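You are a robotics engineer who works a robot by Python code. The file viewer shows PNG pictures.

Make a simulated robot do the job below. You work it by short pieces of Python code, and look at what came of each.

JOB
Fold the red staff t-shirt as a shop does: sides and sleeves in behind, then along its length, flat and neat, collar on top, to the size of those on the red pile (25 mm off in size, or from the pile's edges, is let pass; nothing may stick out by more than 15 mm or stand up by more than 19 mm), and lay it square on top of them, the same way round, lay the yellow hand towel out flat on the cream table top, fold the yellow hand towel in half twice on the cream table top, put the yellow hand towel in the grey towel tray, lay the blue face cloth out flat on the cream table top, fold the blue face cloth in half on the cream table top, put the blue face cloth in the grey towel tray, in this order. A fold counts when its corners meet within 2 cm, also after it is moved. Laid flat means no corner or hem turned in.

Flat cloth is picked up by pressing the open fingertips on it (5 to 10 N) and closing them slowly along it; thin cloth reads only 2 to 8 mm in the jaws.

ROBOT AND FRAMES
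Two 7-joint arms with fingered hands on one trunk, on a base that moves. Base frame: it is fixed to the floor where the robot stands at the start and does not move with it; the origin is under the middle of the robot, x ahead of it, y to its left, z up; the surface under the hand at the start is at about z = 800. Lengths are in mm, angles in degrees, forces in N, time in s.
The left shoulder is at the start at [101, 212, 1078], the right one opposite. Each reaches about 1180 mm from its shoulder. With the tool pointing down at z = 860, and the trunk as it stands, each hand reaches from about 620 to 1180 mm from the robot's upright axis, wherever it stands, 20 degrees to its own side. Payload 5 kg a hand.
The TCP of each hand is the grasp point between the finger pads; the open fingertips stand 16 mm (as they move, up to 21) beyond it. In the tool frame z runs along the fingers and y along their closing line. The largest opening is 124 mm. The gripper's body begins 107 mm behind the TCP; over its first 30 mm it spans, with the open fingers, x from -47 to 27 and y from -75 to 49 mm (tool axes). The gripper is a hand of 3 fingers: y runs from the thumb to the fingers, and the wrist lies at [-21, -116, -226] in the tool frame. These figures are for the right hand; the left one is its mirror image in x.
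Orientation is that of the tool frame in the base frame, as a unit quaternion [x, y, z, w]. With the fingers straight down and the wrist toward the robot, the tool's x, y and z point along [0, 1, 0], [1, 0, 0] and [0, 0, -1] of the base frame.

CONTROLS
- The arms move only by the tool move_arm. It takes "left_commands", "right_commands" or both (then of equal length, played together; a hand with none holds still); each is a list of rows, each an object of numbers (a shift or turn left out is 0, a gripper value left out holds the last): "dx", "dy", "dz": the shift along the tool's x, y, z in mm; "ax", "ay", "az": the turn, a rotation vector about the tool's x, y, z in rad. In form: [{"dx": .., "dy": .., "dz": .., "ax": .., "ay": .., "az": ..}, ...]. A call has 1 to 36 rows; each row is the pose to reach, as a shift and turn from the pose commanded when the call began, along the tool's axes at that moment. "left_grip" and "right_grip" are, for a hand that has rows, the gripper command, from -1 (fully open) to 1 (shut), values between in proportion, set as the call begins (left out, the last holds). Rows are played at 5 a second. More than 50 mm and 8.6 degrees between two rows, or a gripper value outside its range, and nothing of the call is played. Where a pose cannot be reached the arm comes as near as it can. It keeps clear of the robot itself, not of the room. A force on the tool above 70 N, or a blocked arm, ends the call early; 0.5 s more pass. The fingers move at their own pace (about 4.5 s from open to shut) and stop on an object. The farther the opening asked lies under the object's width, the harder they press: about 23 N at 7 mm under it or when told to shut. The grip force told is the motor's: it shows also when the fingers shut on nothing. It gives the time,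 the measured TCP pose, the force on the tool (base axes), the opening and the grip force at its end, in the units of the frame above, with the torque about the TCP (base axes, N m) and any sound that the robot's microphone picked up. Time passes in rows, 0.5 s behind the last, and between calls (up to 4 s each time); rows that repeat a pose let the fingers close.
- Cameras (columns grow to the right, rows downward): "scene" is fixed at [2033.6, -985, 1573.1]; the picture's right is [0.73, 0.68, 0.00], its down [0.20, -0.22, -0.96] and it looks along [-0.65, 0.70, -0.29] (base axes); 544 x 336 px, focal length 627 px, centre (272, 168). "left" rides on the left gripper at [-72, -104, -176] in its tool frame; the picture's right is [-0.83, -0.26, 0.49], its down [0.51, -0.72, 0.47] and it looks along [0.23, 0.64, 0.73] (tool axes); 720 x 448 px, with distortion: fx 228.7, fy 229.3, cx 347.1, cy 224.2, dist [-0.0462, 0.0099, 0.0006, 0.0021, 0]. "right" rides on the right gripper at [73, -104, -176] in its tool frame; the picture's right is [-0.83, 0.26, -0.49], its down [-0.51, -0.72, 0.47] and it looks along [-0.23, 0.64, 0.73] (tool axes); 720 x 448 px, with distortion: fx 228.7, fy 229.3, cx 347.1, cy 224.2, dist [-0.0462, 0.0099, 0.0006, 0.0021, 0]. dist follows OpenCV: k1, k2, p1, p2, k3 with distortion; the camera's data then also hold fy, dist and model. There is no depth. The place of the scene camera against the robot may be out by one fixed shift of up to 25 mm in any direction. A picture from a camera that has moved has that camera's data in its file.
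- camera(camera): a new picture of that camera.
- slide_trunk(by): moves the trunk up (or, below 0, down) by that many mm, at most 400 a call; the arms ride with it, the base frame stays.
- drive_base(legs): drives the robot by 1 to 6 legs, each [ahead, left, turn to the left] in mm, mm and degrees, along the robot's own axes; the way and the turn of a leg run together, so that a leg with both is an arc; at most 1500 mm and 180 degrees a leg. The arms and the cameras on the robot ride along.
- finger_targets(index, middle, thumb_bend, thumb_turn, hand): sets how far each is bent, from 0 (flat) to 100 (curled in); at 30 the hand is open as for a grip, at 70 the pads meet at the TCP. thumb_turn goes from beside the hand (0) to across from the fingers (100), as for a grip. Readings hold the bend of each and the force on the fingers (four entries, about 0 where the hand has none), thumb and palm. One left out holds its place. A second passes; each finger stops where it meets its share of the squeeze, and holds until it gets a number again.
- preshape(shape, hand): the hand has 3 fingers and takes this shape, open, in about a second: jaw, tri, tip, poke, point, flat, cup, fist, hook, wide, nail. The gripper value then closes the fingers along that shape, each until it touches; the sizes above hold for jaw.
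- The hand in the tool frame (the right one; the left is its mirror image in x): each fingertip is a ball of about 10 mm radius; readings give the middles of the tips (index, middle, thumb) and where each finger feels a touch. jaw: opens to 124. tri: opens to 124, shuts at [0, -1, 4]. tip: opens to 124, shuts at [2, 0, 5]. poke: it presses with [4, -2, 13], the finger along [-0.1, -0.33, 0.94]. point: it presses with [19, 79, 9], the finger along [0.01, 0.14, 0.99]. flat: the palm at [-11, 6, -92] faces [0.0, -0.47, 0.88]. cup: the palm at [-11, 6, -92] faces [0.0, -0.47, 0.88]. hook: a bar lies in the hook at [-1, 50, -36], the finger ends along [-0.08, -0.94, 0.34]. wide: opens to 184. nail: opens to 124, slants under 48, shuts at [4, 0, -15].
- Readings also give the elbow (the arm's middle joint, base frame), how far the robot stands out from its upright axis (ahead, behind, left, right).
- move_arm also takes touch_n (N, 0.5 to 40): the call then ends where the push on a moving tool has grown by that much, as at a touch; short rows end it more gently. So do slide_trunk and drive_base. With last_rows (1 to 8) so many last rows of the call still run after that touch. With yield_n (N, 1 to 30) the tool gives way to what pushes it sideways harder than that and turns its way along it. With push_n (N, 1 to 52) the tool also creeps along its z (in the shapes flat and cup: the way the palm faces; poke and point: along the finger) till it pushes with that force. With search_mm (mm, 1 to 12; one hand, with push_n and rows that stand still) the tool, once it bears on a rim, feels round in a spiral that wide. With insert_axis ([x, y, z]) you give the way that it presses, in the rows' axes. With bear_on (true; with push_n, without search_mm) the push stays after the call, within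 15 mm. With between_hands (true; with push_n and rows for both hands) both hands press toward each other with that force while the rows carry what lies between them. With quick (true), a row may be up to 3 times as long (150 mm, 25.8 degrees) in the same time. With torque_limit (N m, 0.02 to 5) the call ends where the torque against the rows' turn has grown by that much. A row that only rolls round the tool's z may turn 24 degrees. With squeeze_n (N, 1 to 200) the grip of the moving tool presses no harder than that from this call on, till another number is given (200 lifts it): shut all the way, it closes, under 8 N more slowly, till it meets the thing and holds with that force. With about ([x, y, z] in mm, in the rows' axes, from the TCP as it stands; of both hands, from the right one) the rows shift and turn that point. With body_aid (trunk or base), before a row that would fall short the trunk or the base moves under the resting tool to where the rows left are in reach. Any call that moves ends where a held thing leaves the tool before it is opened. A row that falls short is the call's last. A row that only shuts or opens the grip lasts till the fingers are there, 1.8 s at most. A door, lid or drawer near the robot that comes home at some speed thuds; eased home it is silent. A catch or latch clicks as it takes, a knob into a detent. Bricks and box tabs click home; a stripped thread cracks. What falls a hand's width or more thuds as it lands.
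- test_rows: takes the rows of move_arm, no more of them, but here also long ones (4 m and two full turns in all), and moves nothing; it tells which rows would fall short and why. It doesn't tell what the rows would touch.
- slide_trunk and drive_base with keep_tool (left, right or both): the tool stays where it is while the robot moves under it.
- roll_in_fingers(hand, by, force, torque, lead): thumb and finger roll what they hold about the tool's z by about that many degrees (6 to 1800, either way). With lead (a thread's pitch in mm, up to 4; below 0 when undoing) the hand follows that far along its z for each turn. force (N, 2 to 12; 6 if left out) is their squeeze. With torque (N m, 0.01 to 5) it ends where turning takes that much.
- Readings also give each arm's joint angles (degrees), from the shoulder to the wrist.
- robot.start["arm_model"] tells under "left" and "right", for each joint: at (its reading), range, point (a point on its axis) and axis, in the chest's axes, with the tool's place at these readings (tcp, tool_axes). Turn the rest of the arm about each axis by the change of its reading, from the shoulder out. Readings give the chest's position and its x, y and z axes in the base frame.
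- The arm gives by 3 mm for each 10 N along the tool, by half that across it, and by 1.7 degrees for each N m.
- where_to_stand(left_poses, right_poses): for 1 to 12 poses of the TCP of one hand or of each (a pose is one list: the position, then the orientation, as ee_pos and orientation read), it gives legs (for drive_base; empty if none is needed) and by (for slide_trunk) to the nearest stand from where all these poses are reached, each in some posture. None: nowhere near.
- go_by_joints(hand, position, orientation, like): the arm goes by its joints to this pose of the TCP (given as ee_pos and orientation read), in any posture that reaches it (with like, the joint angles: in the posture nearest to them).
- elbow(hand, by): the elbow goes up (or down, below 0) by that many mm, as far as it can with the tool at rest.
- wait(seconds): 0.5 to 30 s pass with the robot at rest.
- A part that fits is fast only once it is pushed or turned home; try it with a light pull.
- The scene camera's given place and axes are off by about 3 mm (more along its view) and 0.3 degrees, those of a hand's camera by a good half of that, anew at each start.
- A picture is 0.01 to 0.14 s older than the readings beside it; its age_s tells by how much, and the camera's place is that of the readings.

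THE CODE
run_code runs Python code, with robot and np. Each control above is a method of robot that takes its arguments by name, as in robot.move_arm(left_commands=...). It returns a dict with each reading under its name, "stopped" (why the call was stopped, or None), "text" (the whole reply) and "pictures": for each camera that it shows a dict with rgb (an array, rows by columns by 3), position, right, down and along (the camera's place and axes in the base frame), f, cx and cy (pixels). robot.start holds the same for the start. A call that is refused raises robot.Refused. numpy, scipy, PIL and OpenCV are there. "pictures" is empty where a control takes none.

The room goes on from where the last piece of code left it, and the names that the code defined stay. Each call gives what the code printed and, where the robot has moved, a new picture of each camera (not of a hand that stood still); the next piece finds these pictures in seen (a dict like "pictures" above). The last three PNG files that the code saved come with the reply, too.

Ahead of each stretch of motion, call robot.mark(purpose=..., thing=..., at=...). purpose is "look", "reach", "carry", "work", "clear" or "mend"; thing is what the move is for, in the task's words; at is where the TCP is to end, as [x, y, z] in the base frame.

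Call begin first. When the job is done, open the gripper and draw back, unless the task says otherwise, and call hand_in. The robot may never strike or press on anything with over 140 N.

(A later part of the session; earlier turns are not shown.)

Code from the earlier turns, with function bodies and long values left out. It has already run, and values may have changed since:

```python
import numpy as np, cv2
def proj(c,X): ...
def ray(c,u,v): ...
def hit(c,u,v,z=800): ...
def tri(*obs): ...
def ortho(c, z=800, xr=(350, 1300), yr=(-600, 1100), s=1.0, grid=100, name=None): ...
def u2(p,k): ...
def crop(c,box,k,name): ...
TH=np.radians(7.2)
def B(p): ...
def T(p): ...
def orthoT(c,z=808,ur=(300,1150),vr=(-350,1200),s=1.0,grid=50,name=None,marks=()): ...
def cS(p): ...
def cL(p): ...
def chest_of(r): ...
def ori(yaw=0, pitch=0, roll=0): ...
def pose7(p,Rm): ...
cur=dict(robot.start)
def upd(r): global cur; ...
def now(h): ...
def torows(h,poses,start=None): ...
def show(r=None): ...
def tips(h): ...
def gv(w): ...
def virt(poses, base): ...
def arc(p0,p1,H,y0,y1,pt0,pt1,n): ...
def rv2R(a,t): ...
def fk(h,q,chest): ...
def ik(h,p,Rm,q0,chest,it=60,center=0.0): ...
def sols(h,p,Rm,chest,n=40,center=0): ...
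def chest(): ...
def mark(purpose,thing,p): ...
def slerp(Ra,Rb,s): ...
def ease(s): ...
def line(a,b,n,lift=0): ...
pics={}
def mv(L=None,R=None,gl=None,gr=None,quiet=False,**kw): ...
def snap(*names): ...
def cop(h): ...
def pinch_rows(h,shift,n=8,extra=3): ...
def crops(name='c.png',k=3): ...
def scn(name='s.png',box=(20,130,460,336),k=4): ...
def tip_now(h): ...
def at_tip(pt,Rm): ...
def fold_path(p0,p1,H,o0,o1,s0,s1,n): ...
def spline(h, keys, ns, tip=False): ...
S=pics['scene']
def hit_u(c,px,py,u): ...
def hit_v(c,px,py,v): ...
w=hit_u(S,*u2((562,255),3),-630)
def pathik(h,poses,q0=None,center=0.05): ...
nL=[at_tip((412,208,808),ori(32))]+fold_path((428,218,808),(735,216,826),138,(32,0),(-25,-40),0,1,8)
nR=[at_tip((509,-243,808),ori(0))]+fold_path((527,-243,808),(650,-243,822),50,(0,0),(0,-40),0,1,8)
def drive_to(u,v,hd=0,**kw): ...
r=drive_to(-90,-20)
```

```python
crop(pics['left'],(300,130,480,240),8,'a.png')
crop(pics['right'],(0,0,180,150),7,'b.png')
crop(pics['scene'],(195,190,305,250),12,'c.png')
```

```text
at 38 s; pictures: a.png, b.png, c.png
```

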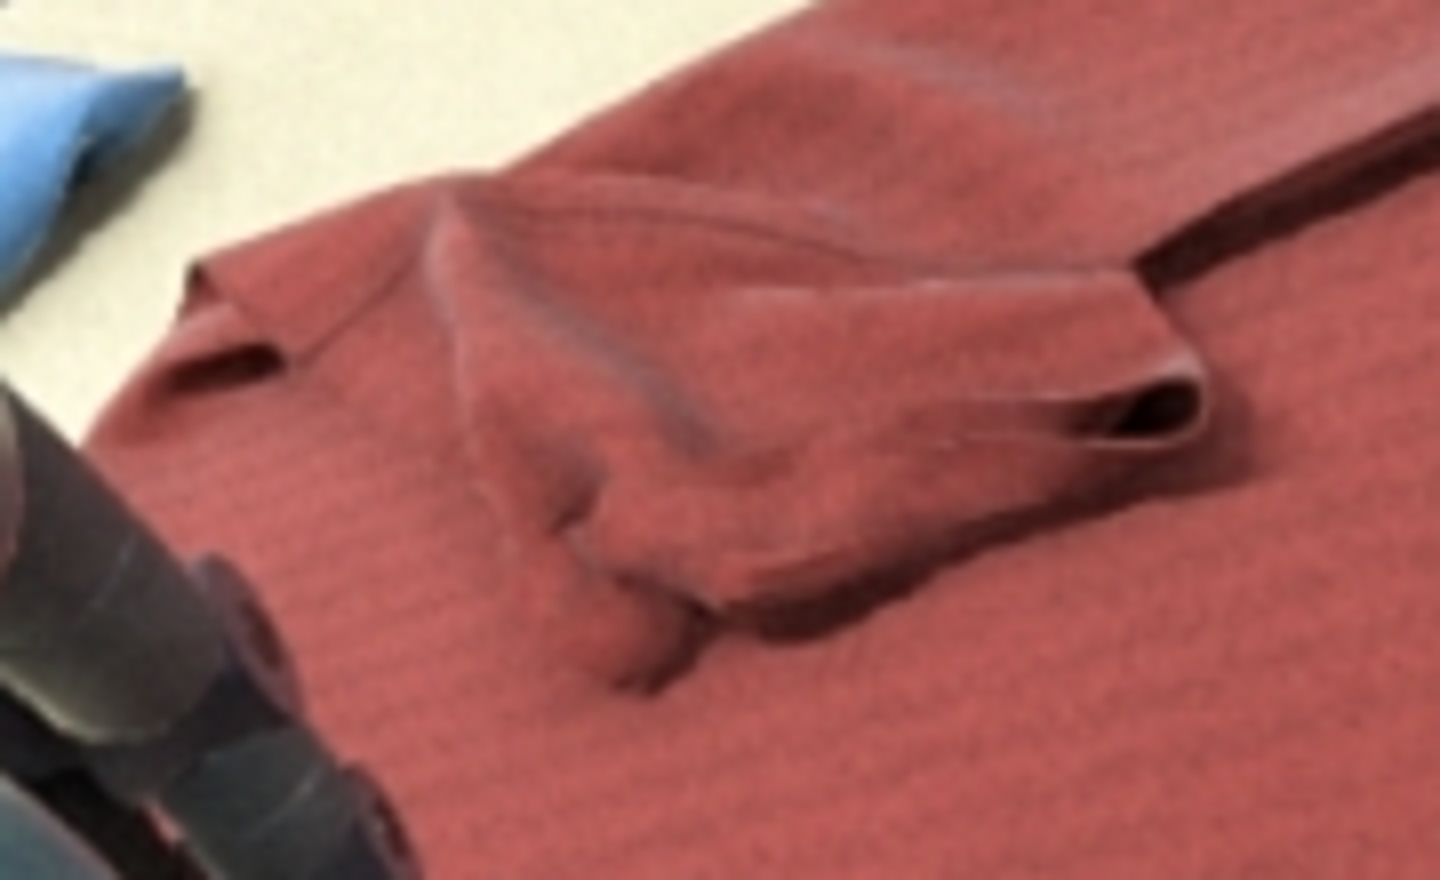

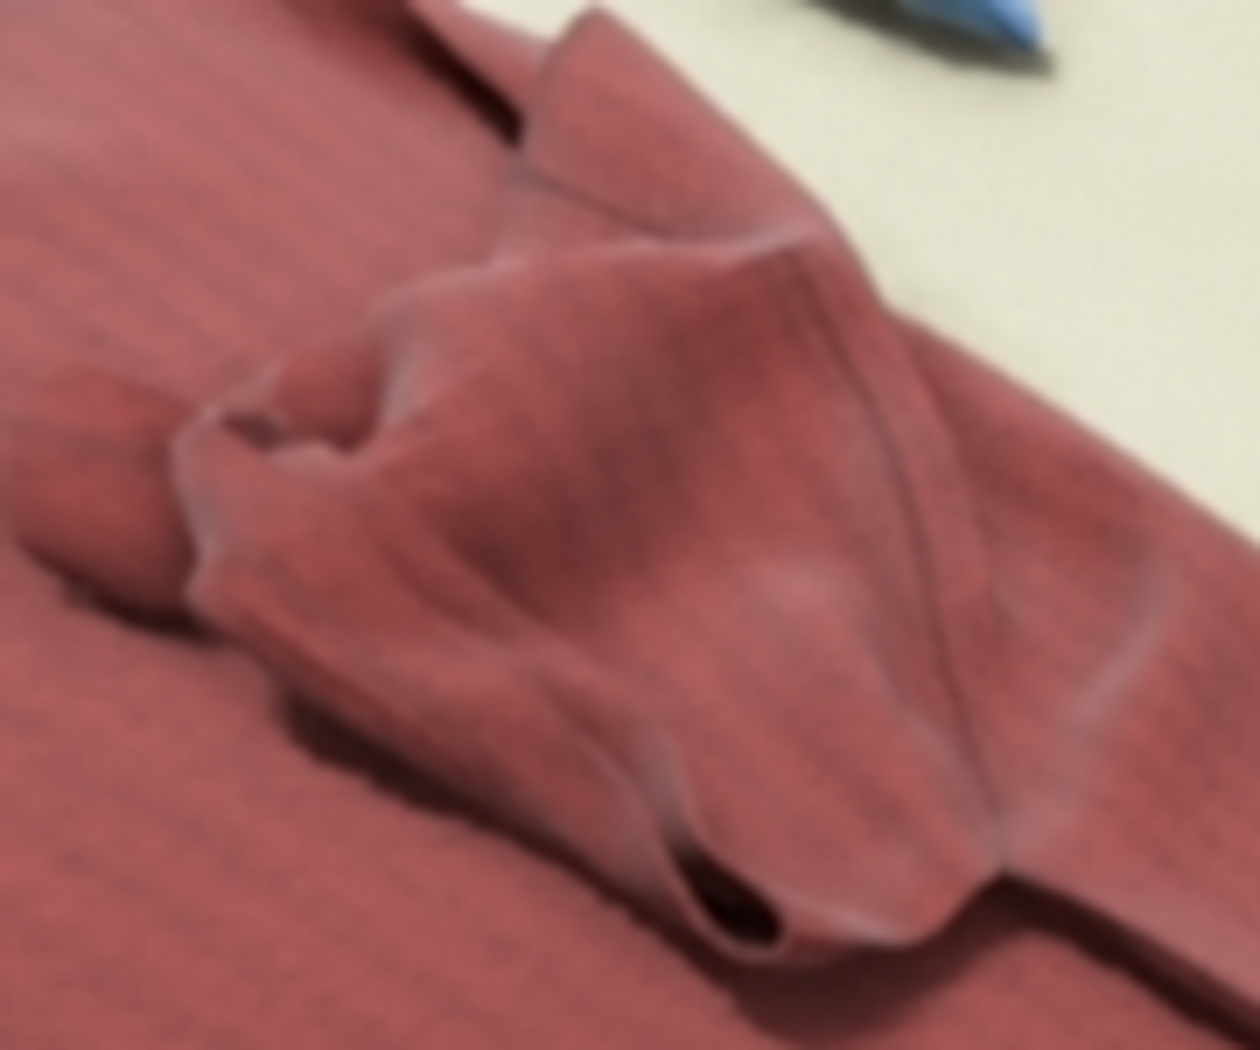

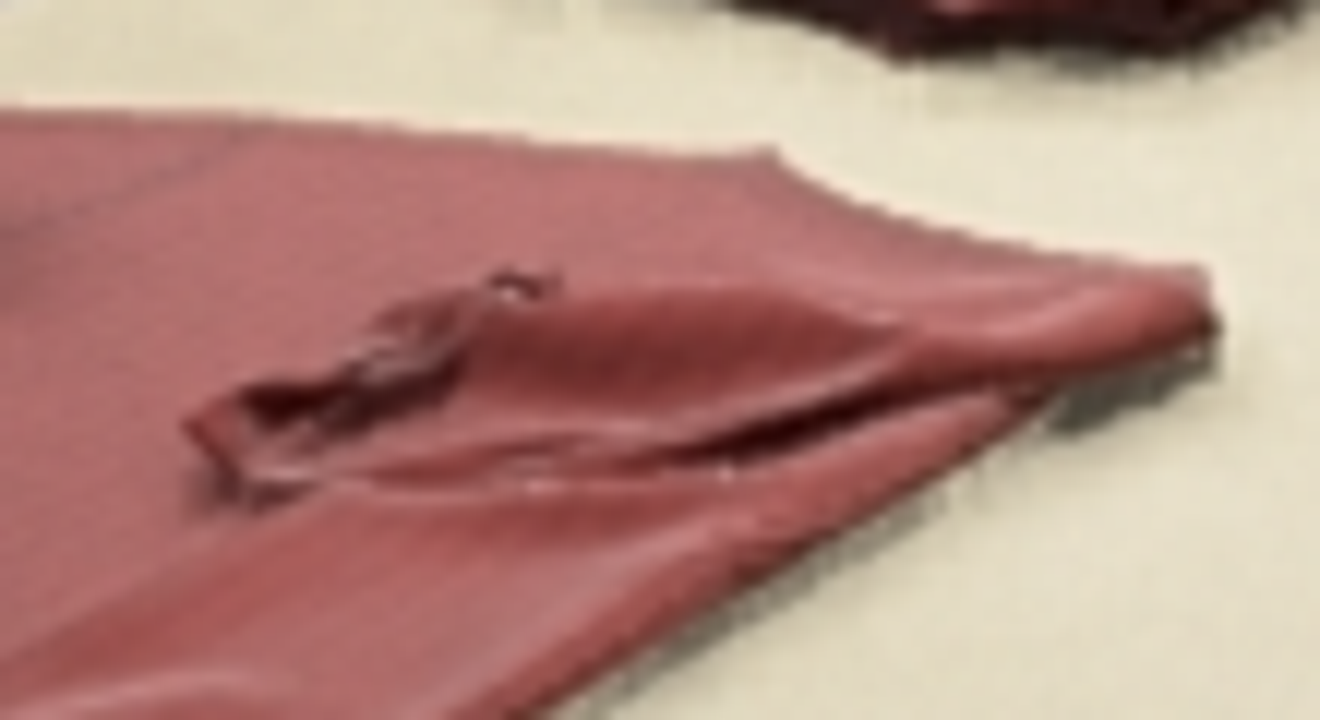

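```python
def cc(p,o,k): return (o[0]+(p[0]+.5)/k-.5,o[1]+(p[1]+.5)/k-.5)
L,R=pics['left'],pics['right']
for k,(a,b) in {'hole':((1200,390),(785,940)),'pit':((1135,265),(1000,865)),'peak':((450,200),(800,240)),'shcorner':((195,265),(595,10)),'seamend':((290,360),(520,165)),'kink':((590,490),(350,450)),'kink2':((565,530),(225,415)),'cuffpt':((715,605),(190,595)),'lobe':((645,690),(60,585)),'ridge':((465,400),(480,265))}.items():
    X,e=tri((L,*cc(a,(300,130),8)),(R,*cc(b,(0,0),7))); print(k,T(X).round(0),e)
orthoT(L,z=828,ur=(600,900),vr=(80,420),s=3.5,name='a.png')
orthoT(R,z=826,ur=(600,900),vr=(80,420),s=3.5,name='b.png')
```

```text
hole [680. 134. 827.] [np.float64(3.3), np.float64(3.3)]
pit [721. 138. 821.] [np.float64(2.4), np.float64(2.4)]
peak [807. 277. 836.] [np.float64(1.0), np.float64(1.0)]
shcorner [834. 357. 830.] [np.float64(1.9), np.float64(1.9)]
seamend [796. 333. 817.] [np.float64(2.6), np.float64(2.6)]
kink [708. 251. 827.] [np.float64(2.3), np.float64(2.3)]
kink2 [697. 256. 831.] [np.float64(1.9), np.float64(1.9)]
cuffpt [669. 228. 826.] [np.float64(2.3), np.float64(2.3)]
lobe [664. 249. 814.] [np.float64(2.1), np.float64(2.1)]
ridge [750. 280. 831.] [np.float64(2.4), np.float64(2.4)]
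at 38 s; pictures: a.png, b.png
```

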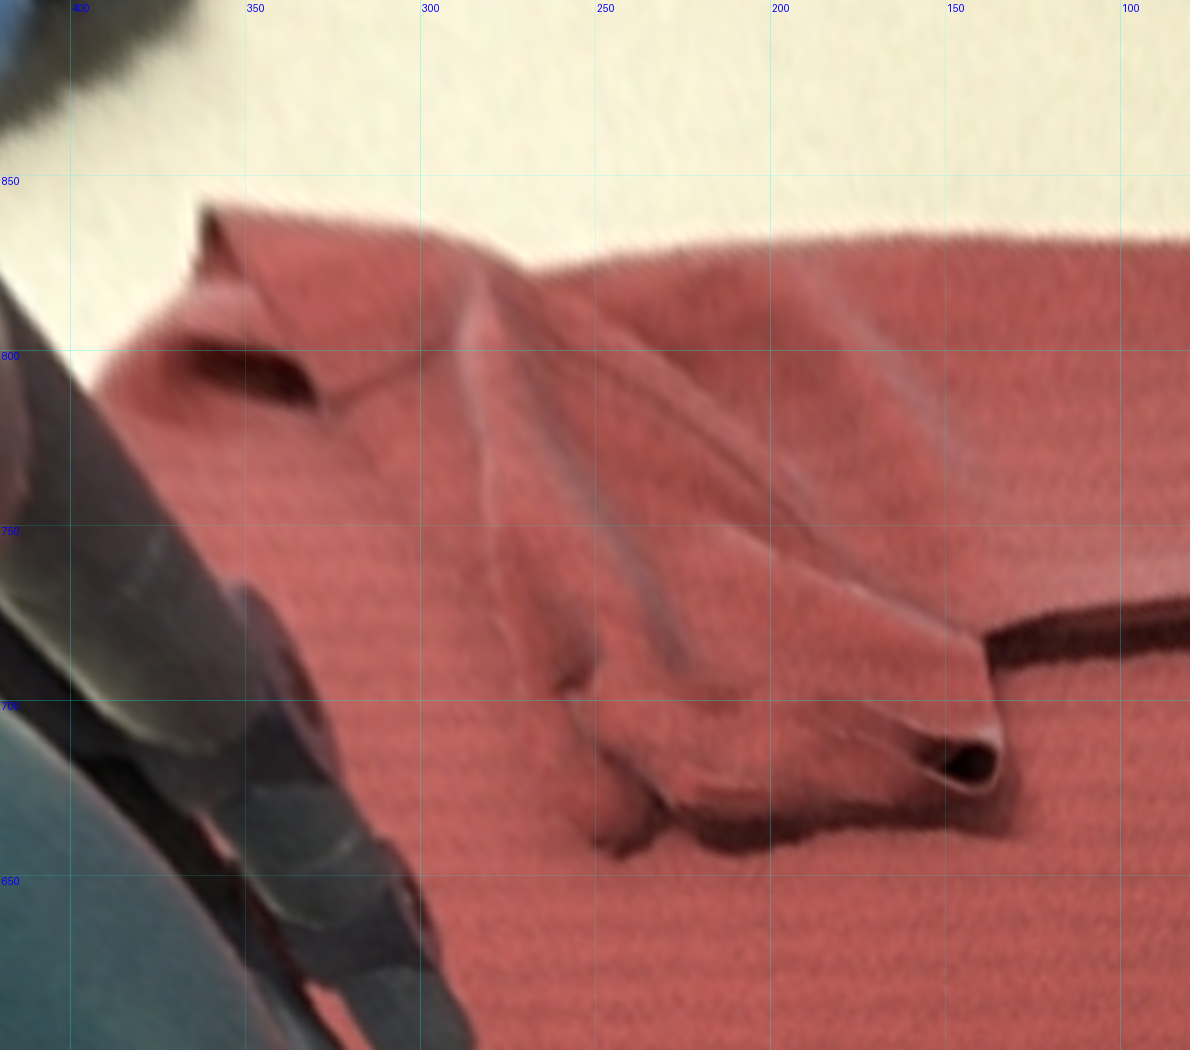

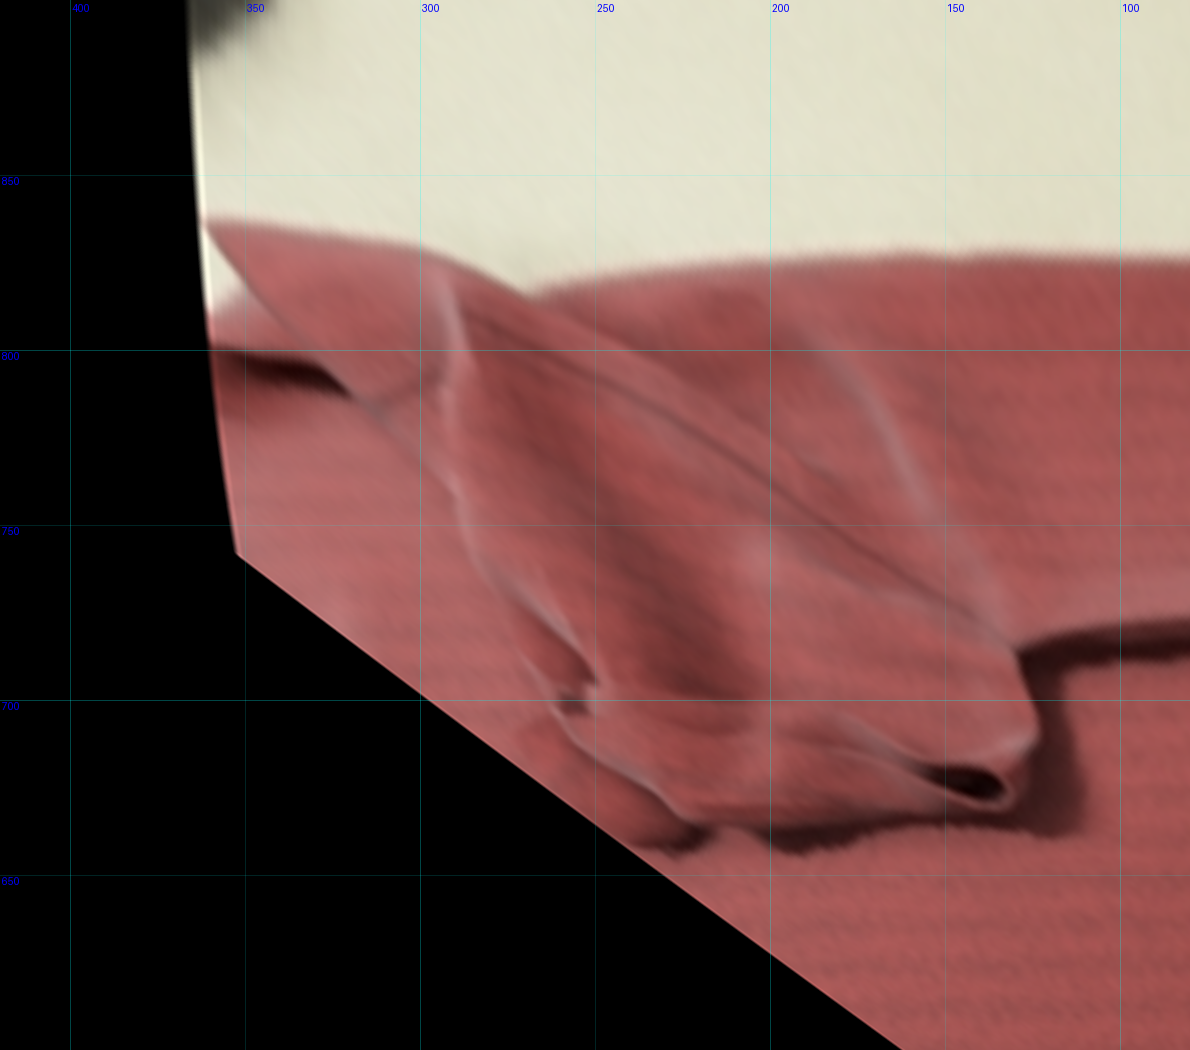

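```python
a=spline('left',[((655,250,880),ori(55)),((666,250,838),ori(62))],[8,5])
print(robot.test_rows(left_commands=torows('left',a+[((605,275,850),ori(50))]))['text']); print(pathik('left',a[::3])[-1])
mark('mend','red staff t-shirt, rumpled far sleeve',(666,250,825))
r=mv(a,None,gv(40))
snap()
crop(pics['left'],(280,170,480,370),5,'a.png');crop(pics['right'],(0,0,180,150),6,'b.png')
orthoT(pics['left'],z=818,ur=(560,900),vr=(80,420),s=3,name='c.png',marks=tips('left'))
```

```text
every row is in reach
left fingertips at the last pose, as now bent (base frame): [[583.0, 361.0, 845.0], [563.0, 375.0, 845.0], [553.0, 330.0, 846.0]]
([89, 44, -81, 99, 38, -101, 115], np.float64(0.0), [311.0, 495.0, 1120.0])
t 41.3 stopped: None
  left [665.1 250.  838.3] F [-0.2, 0.1, 0.0] w 39.1 g 0.1 q [82, 43, -72, 99, 32, -104, 110] elb [ 298.  488. 1084.]
  right [ 643.7 -177.6  930.3] F [0.0, 0.1, 0.1] w 23.6 g 0.0 q [111, 50, -101, 113, 48, -60, 69] elb [ 302. -580. 1250.]
at 41 s; pictures: scene, left, a.png, b.png, c.png
```

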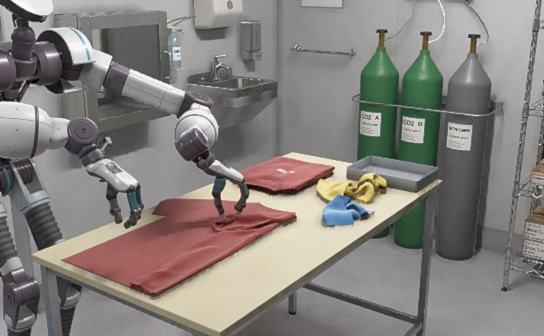

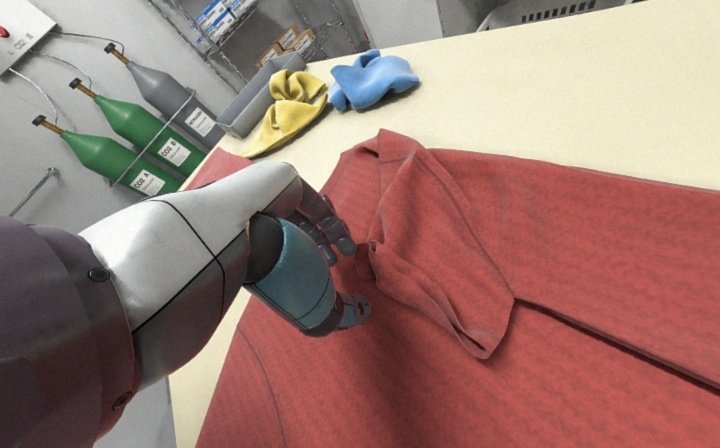

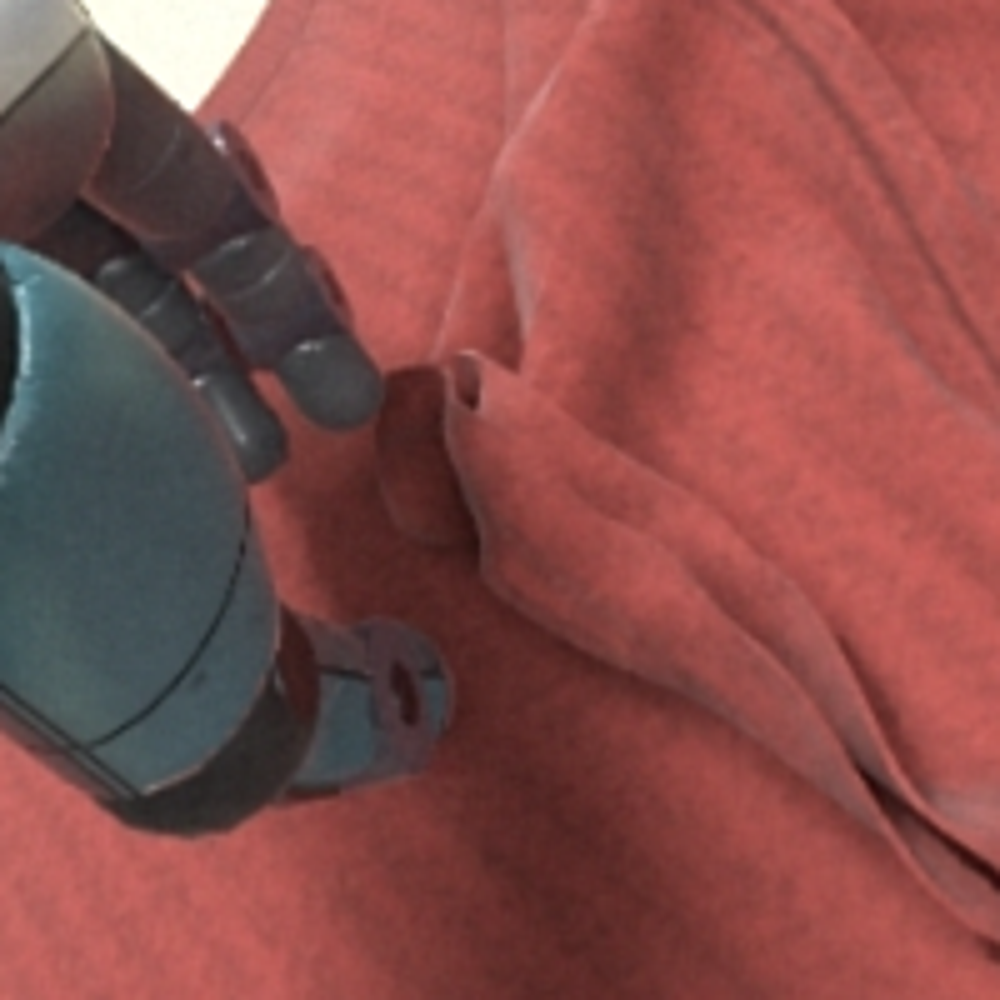

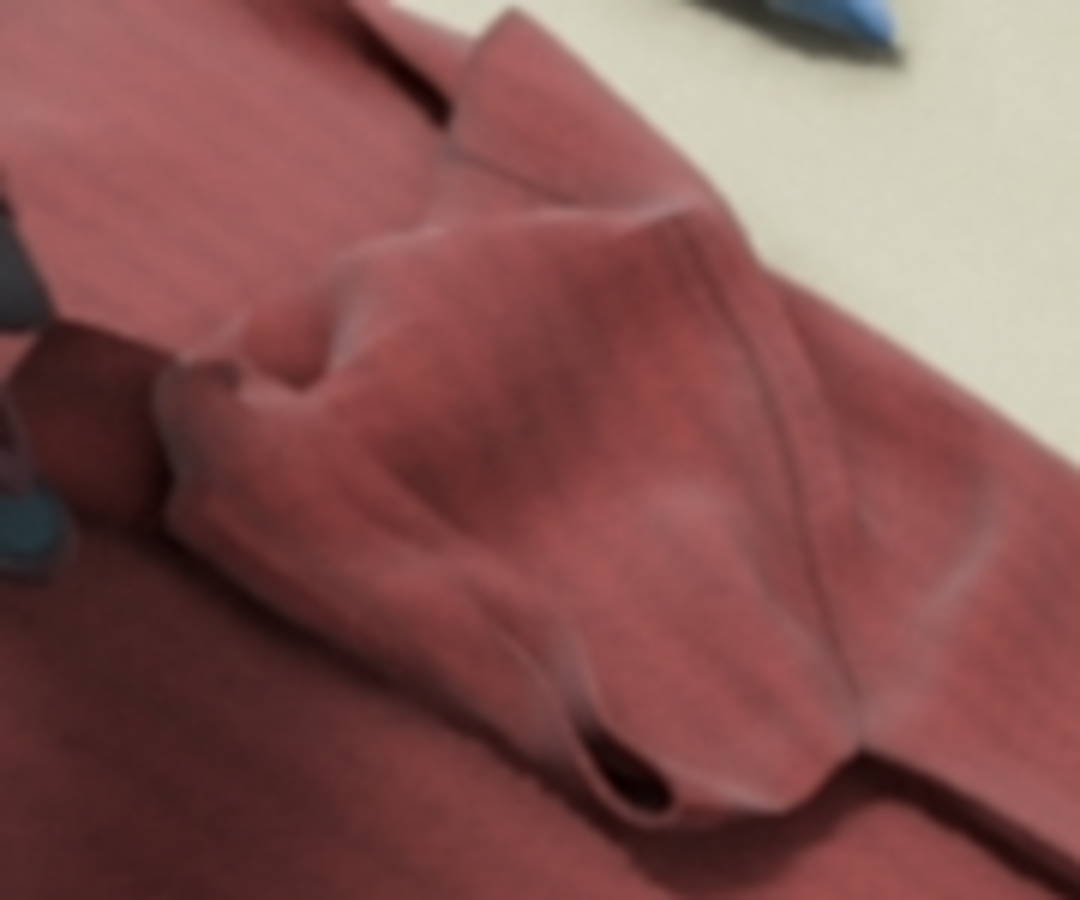

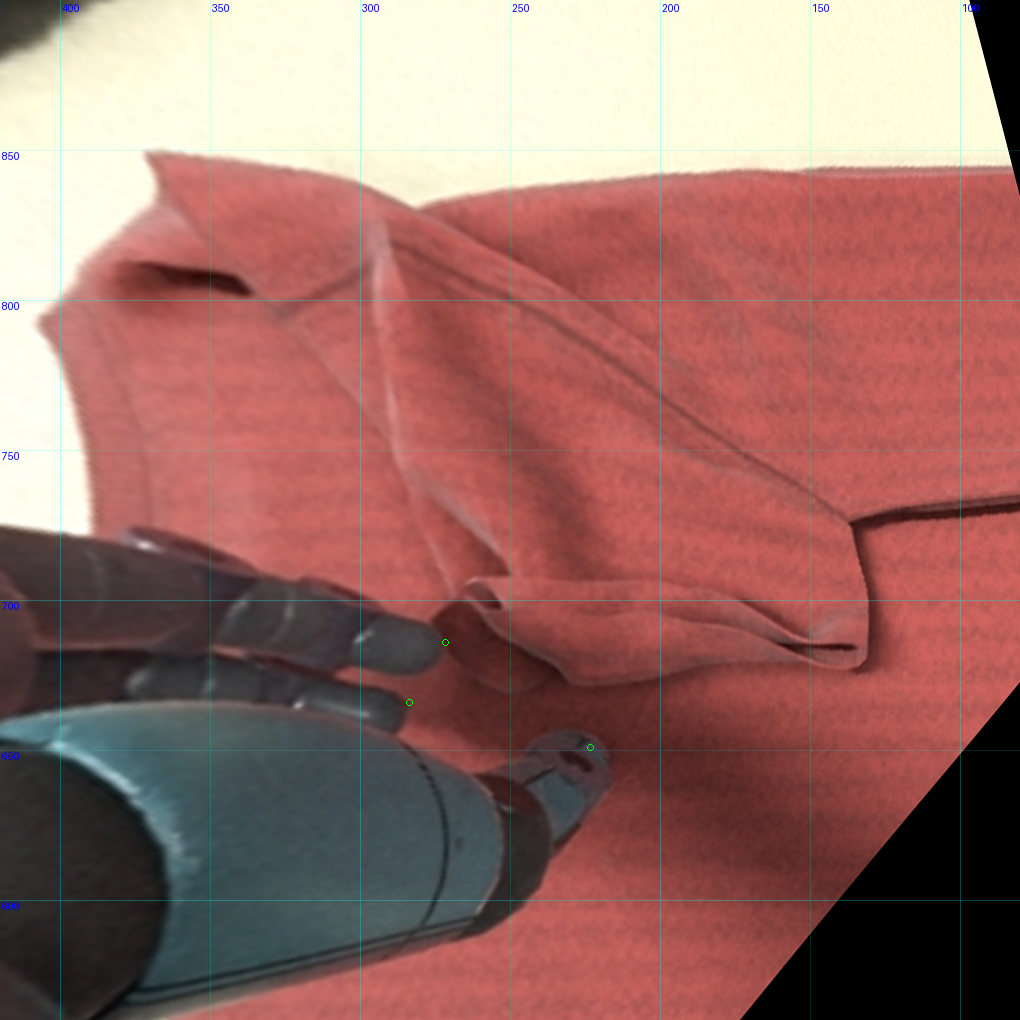

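```python
r=mv(line(now('left'),((675,257,826),ori(62,0)),3)+[((675,257,826-2*i),ori(62,0)) for i in range(1,7)],None,touch_n=1.5)
p,Rm=now('left'); zt=p[2]
r=mv([(p+[0,0,3.5],Rm)]*8,None,1)
snap()
crop(pics['left'],(280,170,480,370),5,'a.png');crop(pics['right'],(0,0,180,150),6,'b.png')
```

```text
t 43.5 stopped: stopped in row 8 (left hand): the force on the tool changed by as much as was asked; the commanded pose now lies on the row's line, as far along as the tool got
  left [674.8 256.9 819.7] F [0.0, -0.1, 0.9] w 39.5 g 0.0 q [81, 42, -72, 96, 31, -101, 110] elb [ 295.  486. 1077.]
  right [ 643.6 -177.5  930.3] F [0.2, 0.2, 0.2] w 23.6 g 0.0 q [111, 50, -101, 113, 48, -60, 69] elb [ 301. -580. 1249.]
clock: 43.5
left_ee_pos: [637.3, 339.5, 819.7]
left_orientation: [0.181, 0.983, -0.001, 0.003]
left_contact_force: [0.0, -0.1, 0.9]
left_moment: [0.01, 0.01, 0.01]
left_gripper_width: 39.5
left_grip_force: 0.0
left_shape: jaw
left_bend: [57.0, 57.0, 58.0, 100.0]
left_finger forces: [0.0, 0.1, 0.0, 0.1, 0.0, 0.0]
left_fingertips: [[-8.2, 28.7, 4.8], [16.6, 29.0, 4.2], [0.1, -30.5, 3.7]]
left_joint angles: [80.9, 42.3, -71.5, 96.3, 31.1, -101.3, 109.8]
left_elbow: [232.1, 518.8, 1077.0]
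right_ee_pos: [660.8, -95.4, 930.3]
right_orientation: [0.616, 0.788, 0.003, 0.001]
right_contact_force: [0.2,
t 45.6 stopped: None
  left [674.7 257.  822.9] F [0.1, 0.1, 0.0] w 0.0 g 12.9 q [81, 42, -71, 96, 31, -102, 110] elb [ 296.  486. 1078.]
  right [ 643.6 -177.6  930.4] F [0.1, 0.1, 0.0] w 23.6 g 0.1 q [111, 50, -101, 113, 48, -60, 69] elb [ 302. -581. 1250.]
at 46 s; pictures: scene, left, a.png, b.png
```

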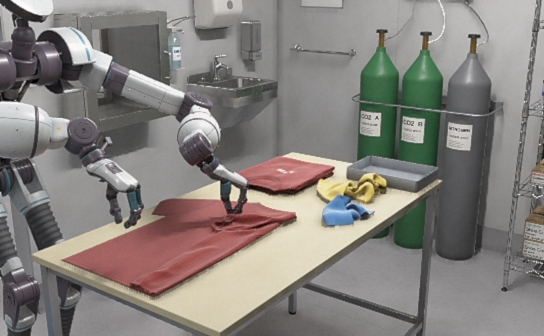

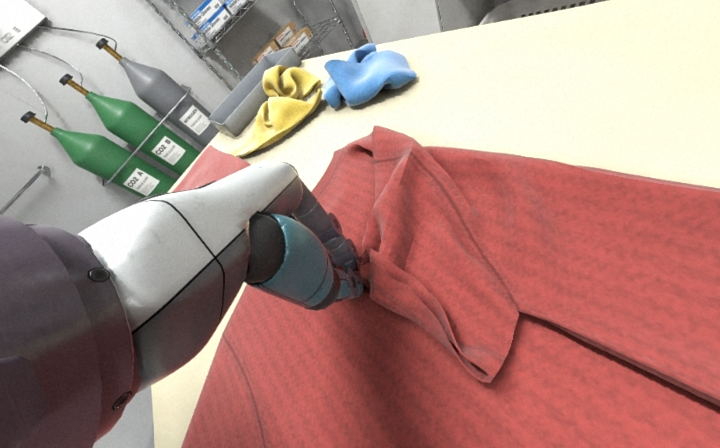

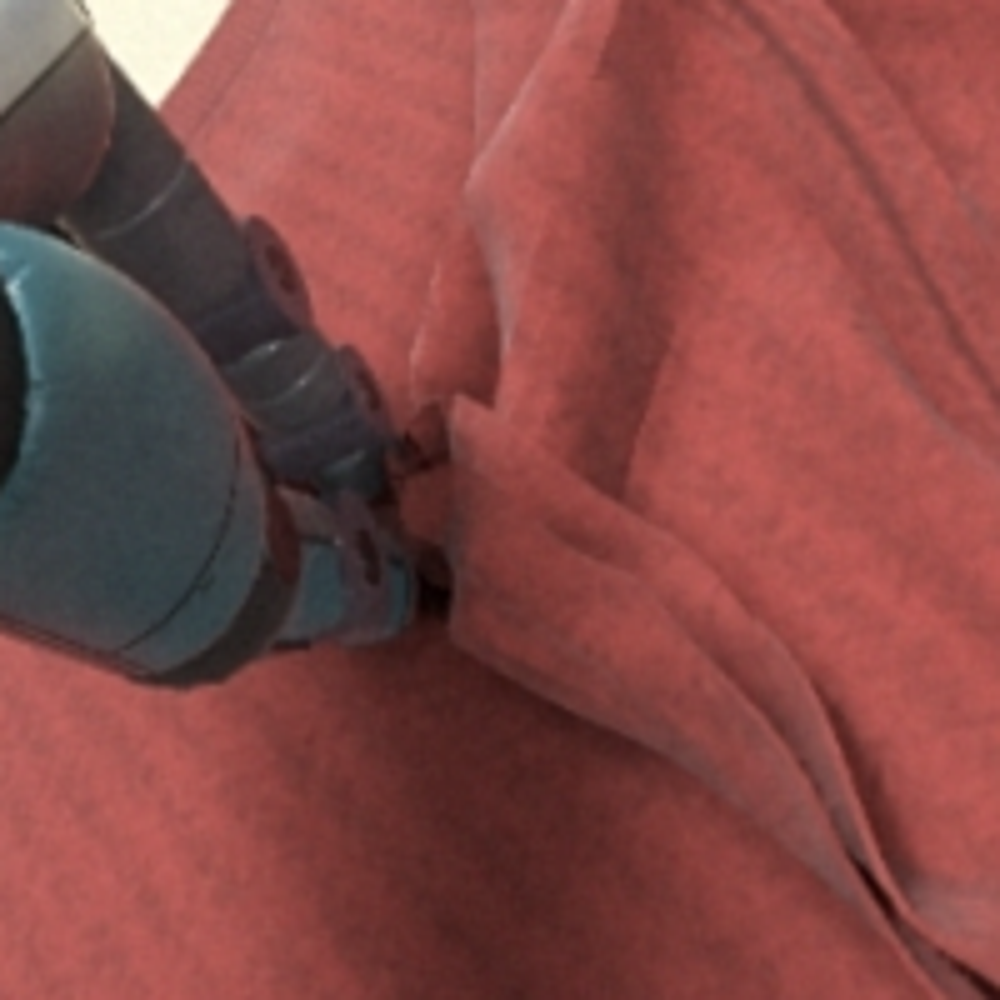

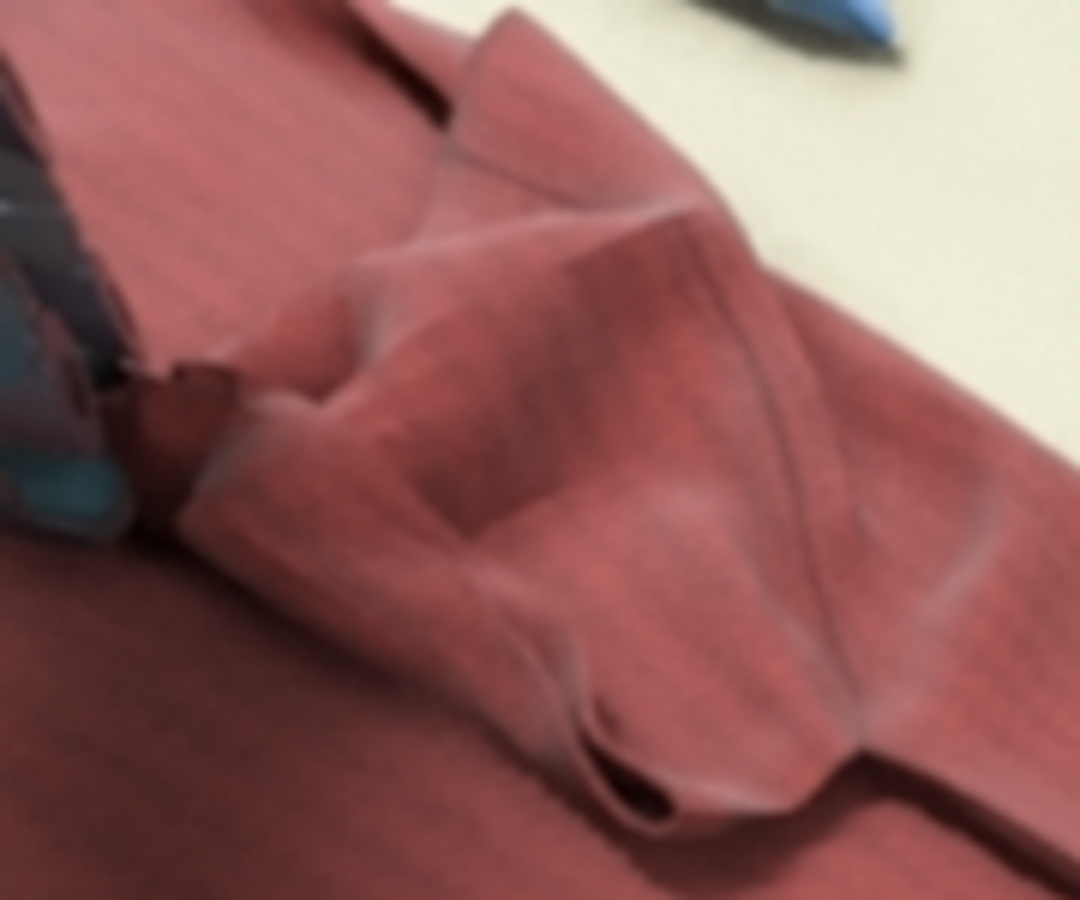

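```python
r=mv(spline('left',[((662,266,848),ori(62)),((638,280,852),ori(60))],[4,5]))
snap()
crop(pics['left'],(280,110,560,370),4,'a.png');crop(pics['right'],(0,0,180,150),6,'b.png')
orthoT(pics['left'],z=818,ur=(560,900),vr=(80,440),s=3,name='c.png',marks=tips('left'))
```

```text
t 49.1 stopped: None
  left [638.5 279.5 851.7] F [0.2, 0.0, -0.3] w 0.0 g 23.0 q [80, 48, -69, 104, 33, -104, 108] elb [ 269.  520. 1091.]
  right [ 643.6 -177.6  930.4] F [0.0, 0.0, 0.1] w 23.6 g 0.1 q [111, 50, -101, 113, 48, -60, 69] elb [ 302. -582. 1249.]
at 49 s; pictures: scene, left, a.png, b.png, c.png
```

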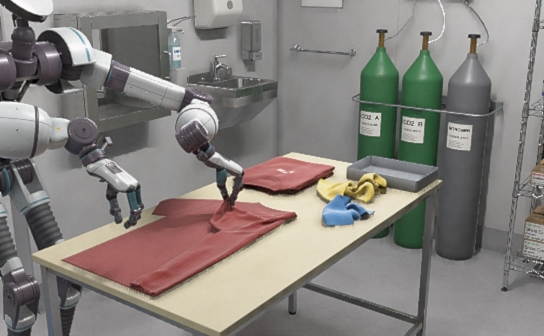

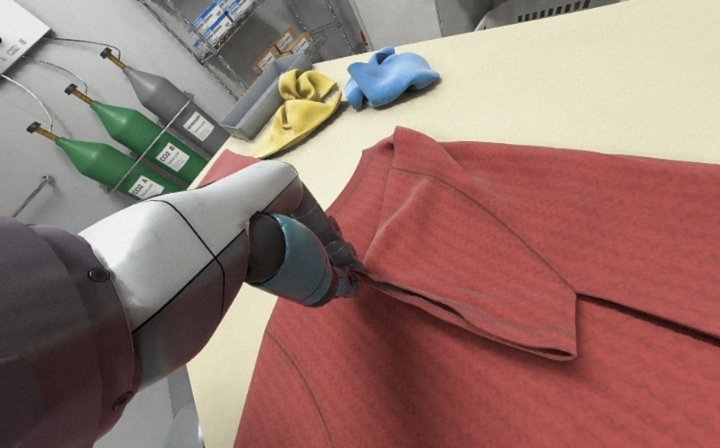

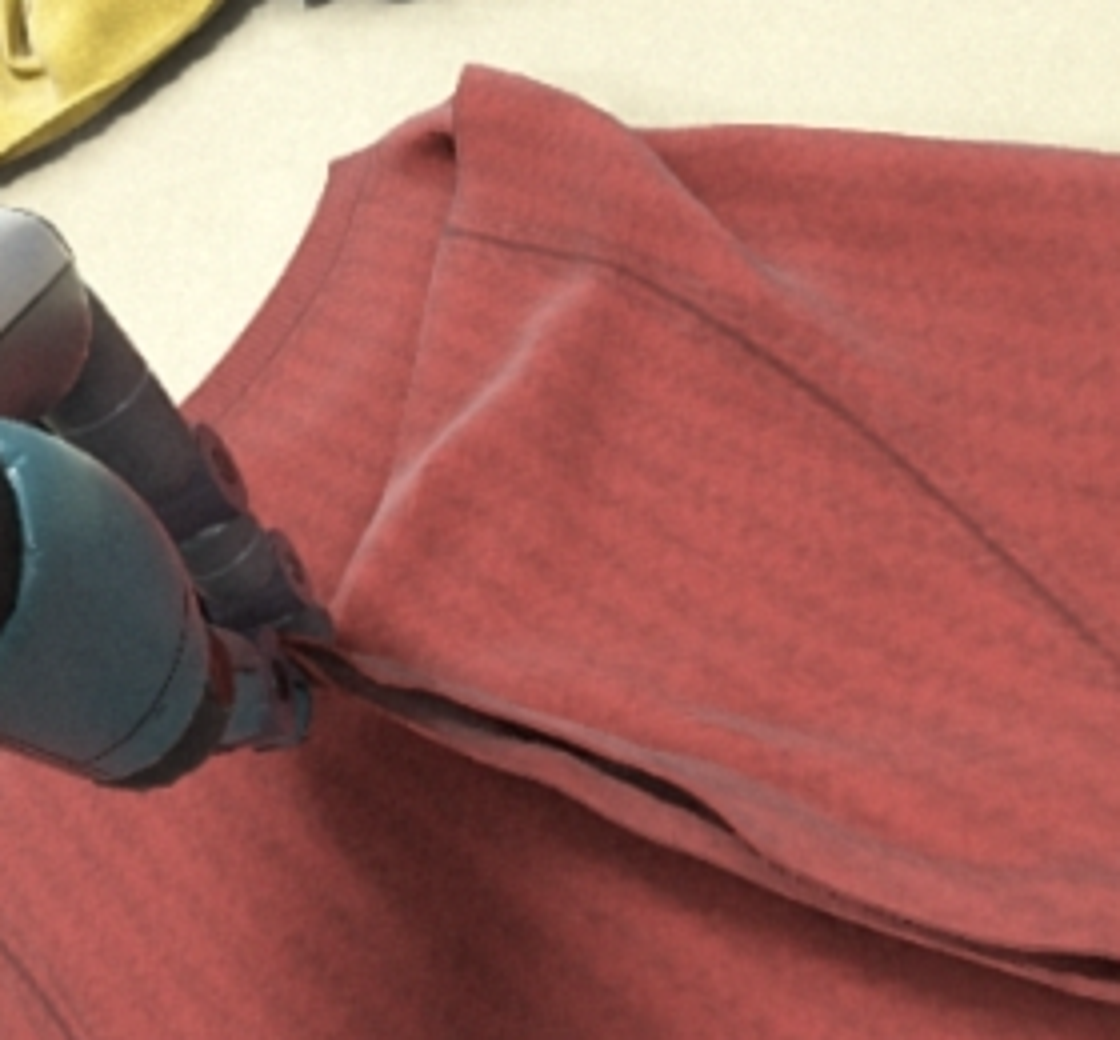

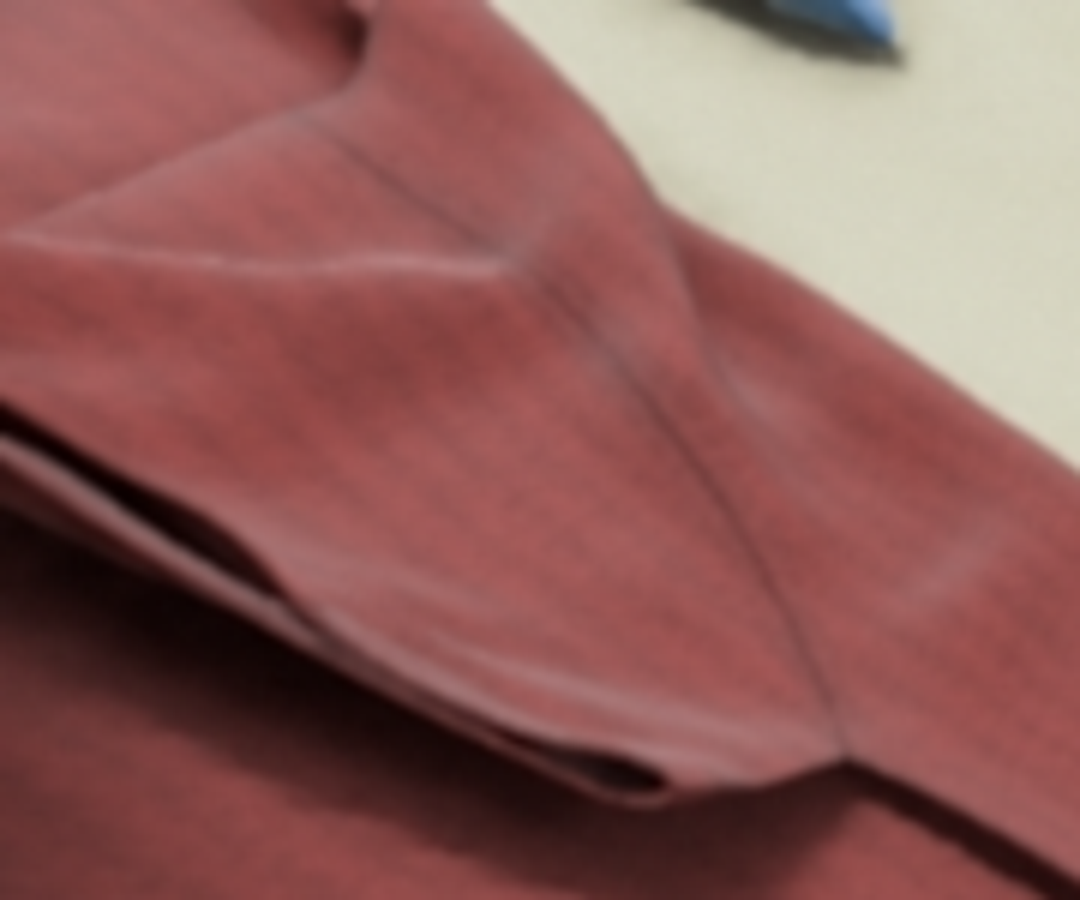

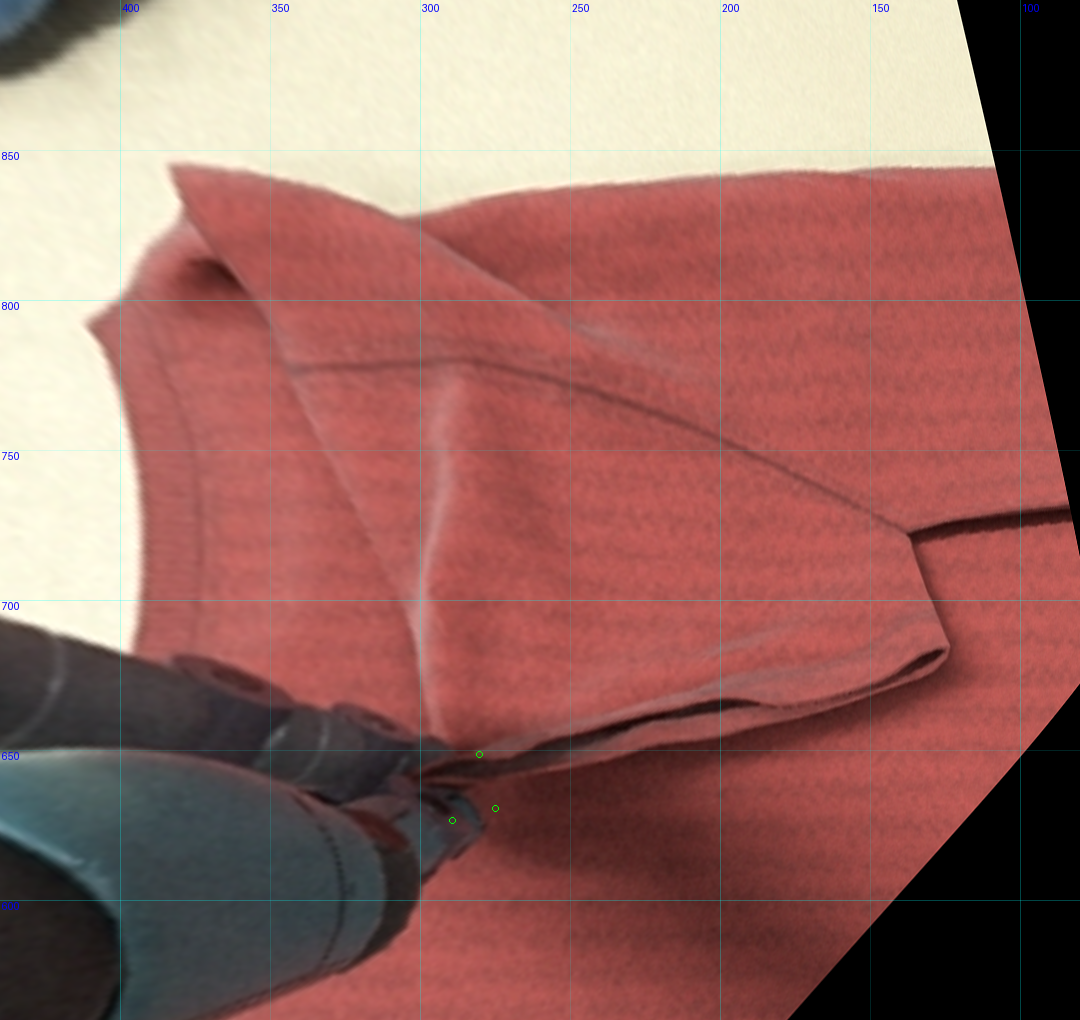

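```python
r=mv(line(now('left'),((636,280,829),ori(55)),3))
mark('reach','red staff t-shirt, near sleeve and hem',(412,245,820))
a=spline('left',[((630,280,829),ori(50)),((590,272,836),ori(35)),((500,250,900),ori(15)),((440,240,900),ori(0))],[4,4,5,4])
b=line(now('right'),((512,-243,890),ori(0)),17)
r=mv(a,b,gv(40),gv(40))
snap()
orthoT(pics['left'],z=808,ur=(300,900),vr=(-50,500),s=1.8,name='a.png',marks=tips('left'))
orthoT(pics['right'],z=805,ur=(400,900),vr=(-330,200),s=1.8,name='b.png',marks=tips('right'))
crop(pics['scene'],(145,180,310,260),9,'c.png')
```

```text
t 50.2 stopped: None
  left [636.2 280.7 829.5] F [-0.1, -0.3, -0.2] w 0.0 g 23.3 q [79, 49, -72, 105, 31, -98, 106] elb [ 259.  528. 1090.]
  right [ 643.6 -177.6  930.3] F [0.2, 0.0, 0.2] w 23.6 g 0.1 q [111, 50, -101, 113, 48, -60, 69] elb [ 302. -580. 1250.]
t 54.1 stopped: None
  left [439.1 239.8 900.4] F [0.4, 0.3, -0.3] w 40.5 g 0.0 q [77, 75, -74, 140, 33, -69, 73] elb [ 105.  643. 1187.]
  right [ 512.  -243.   889.9] F [0.2, -0.1, 0.3] w 39.7 g 0.1 q [106, 64, -104, 130, 36, -66, 81] elb [ 208. -649. 1230.]
at 54 s; pictures: scene, right, left, a.png, b.png, c.png
```

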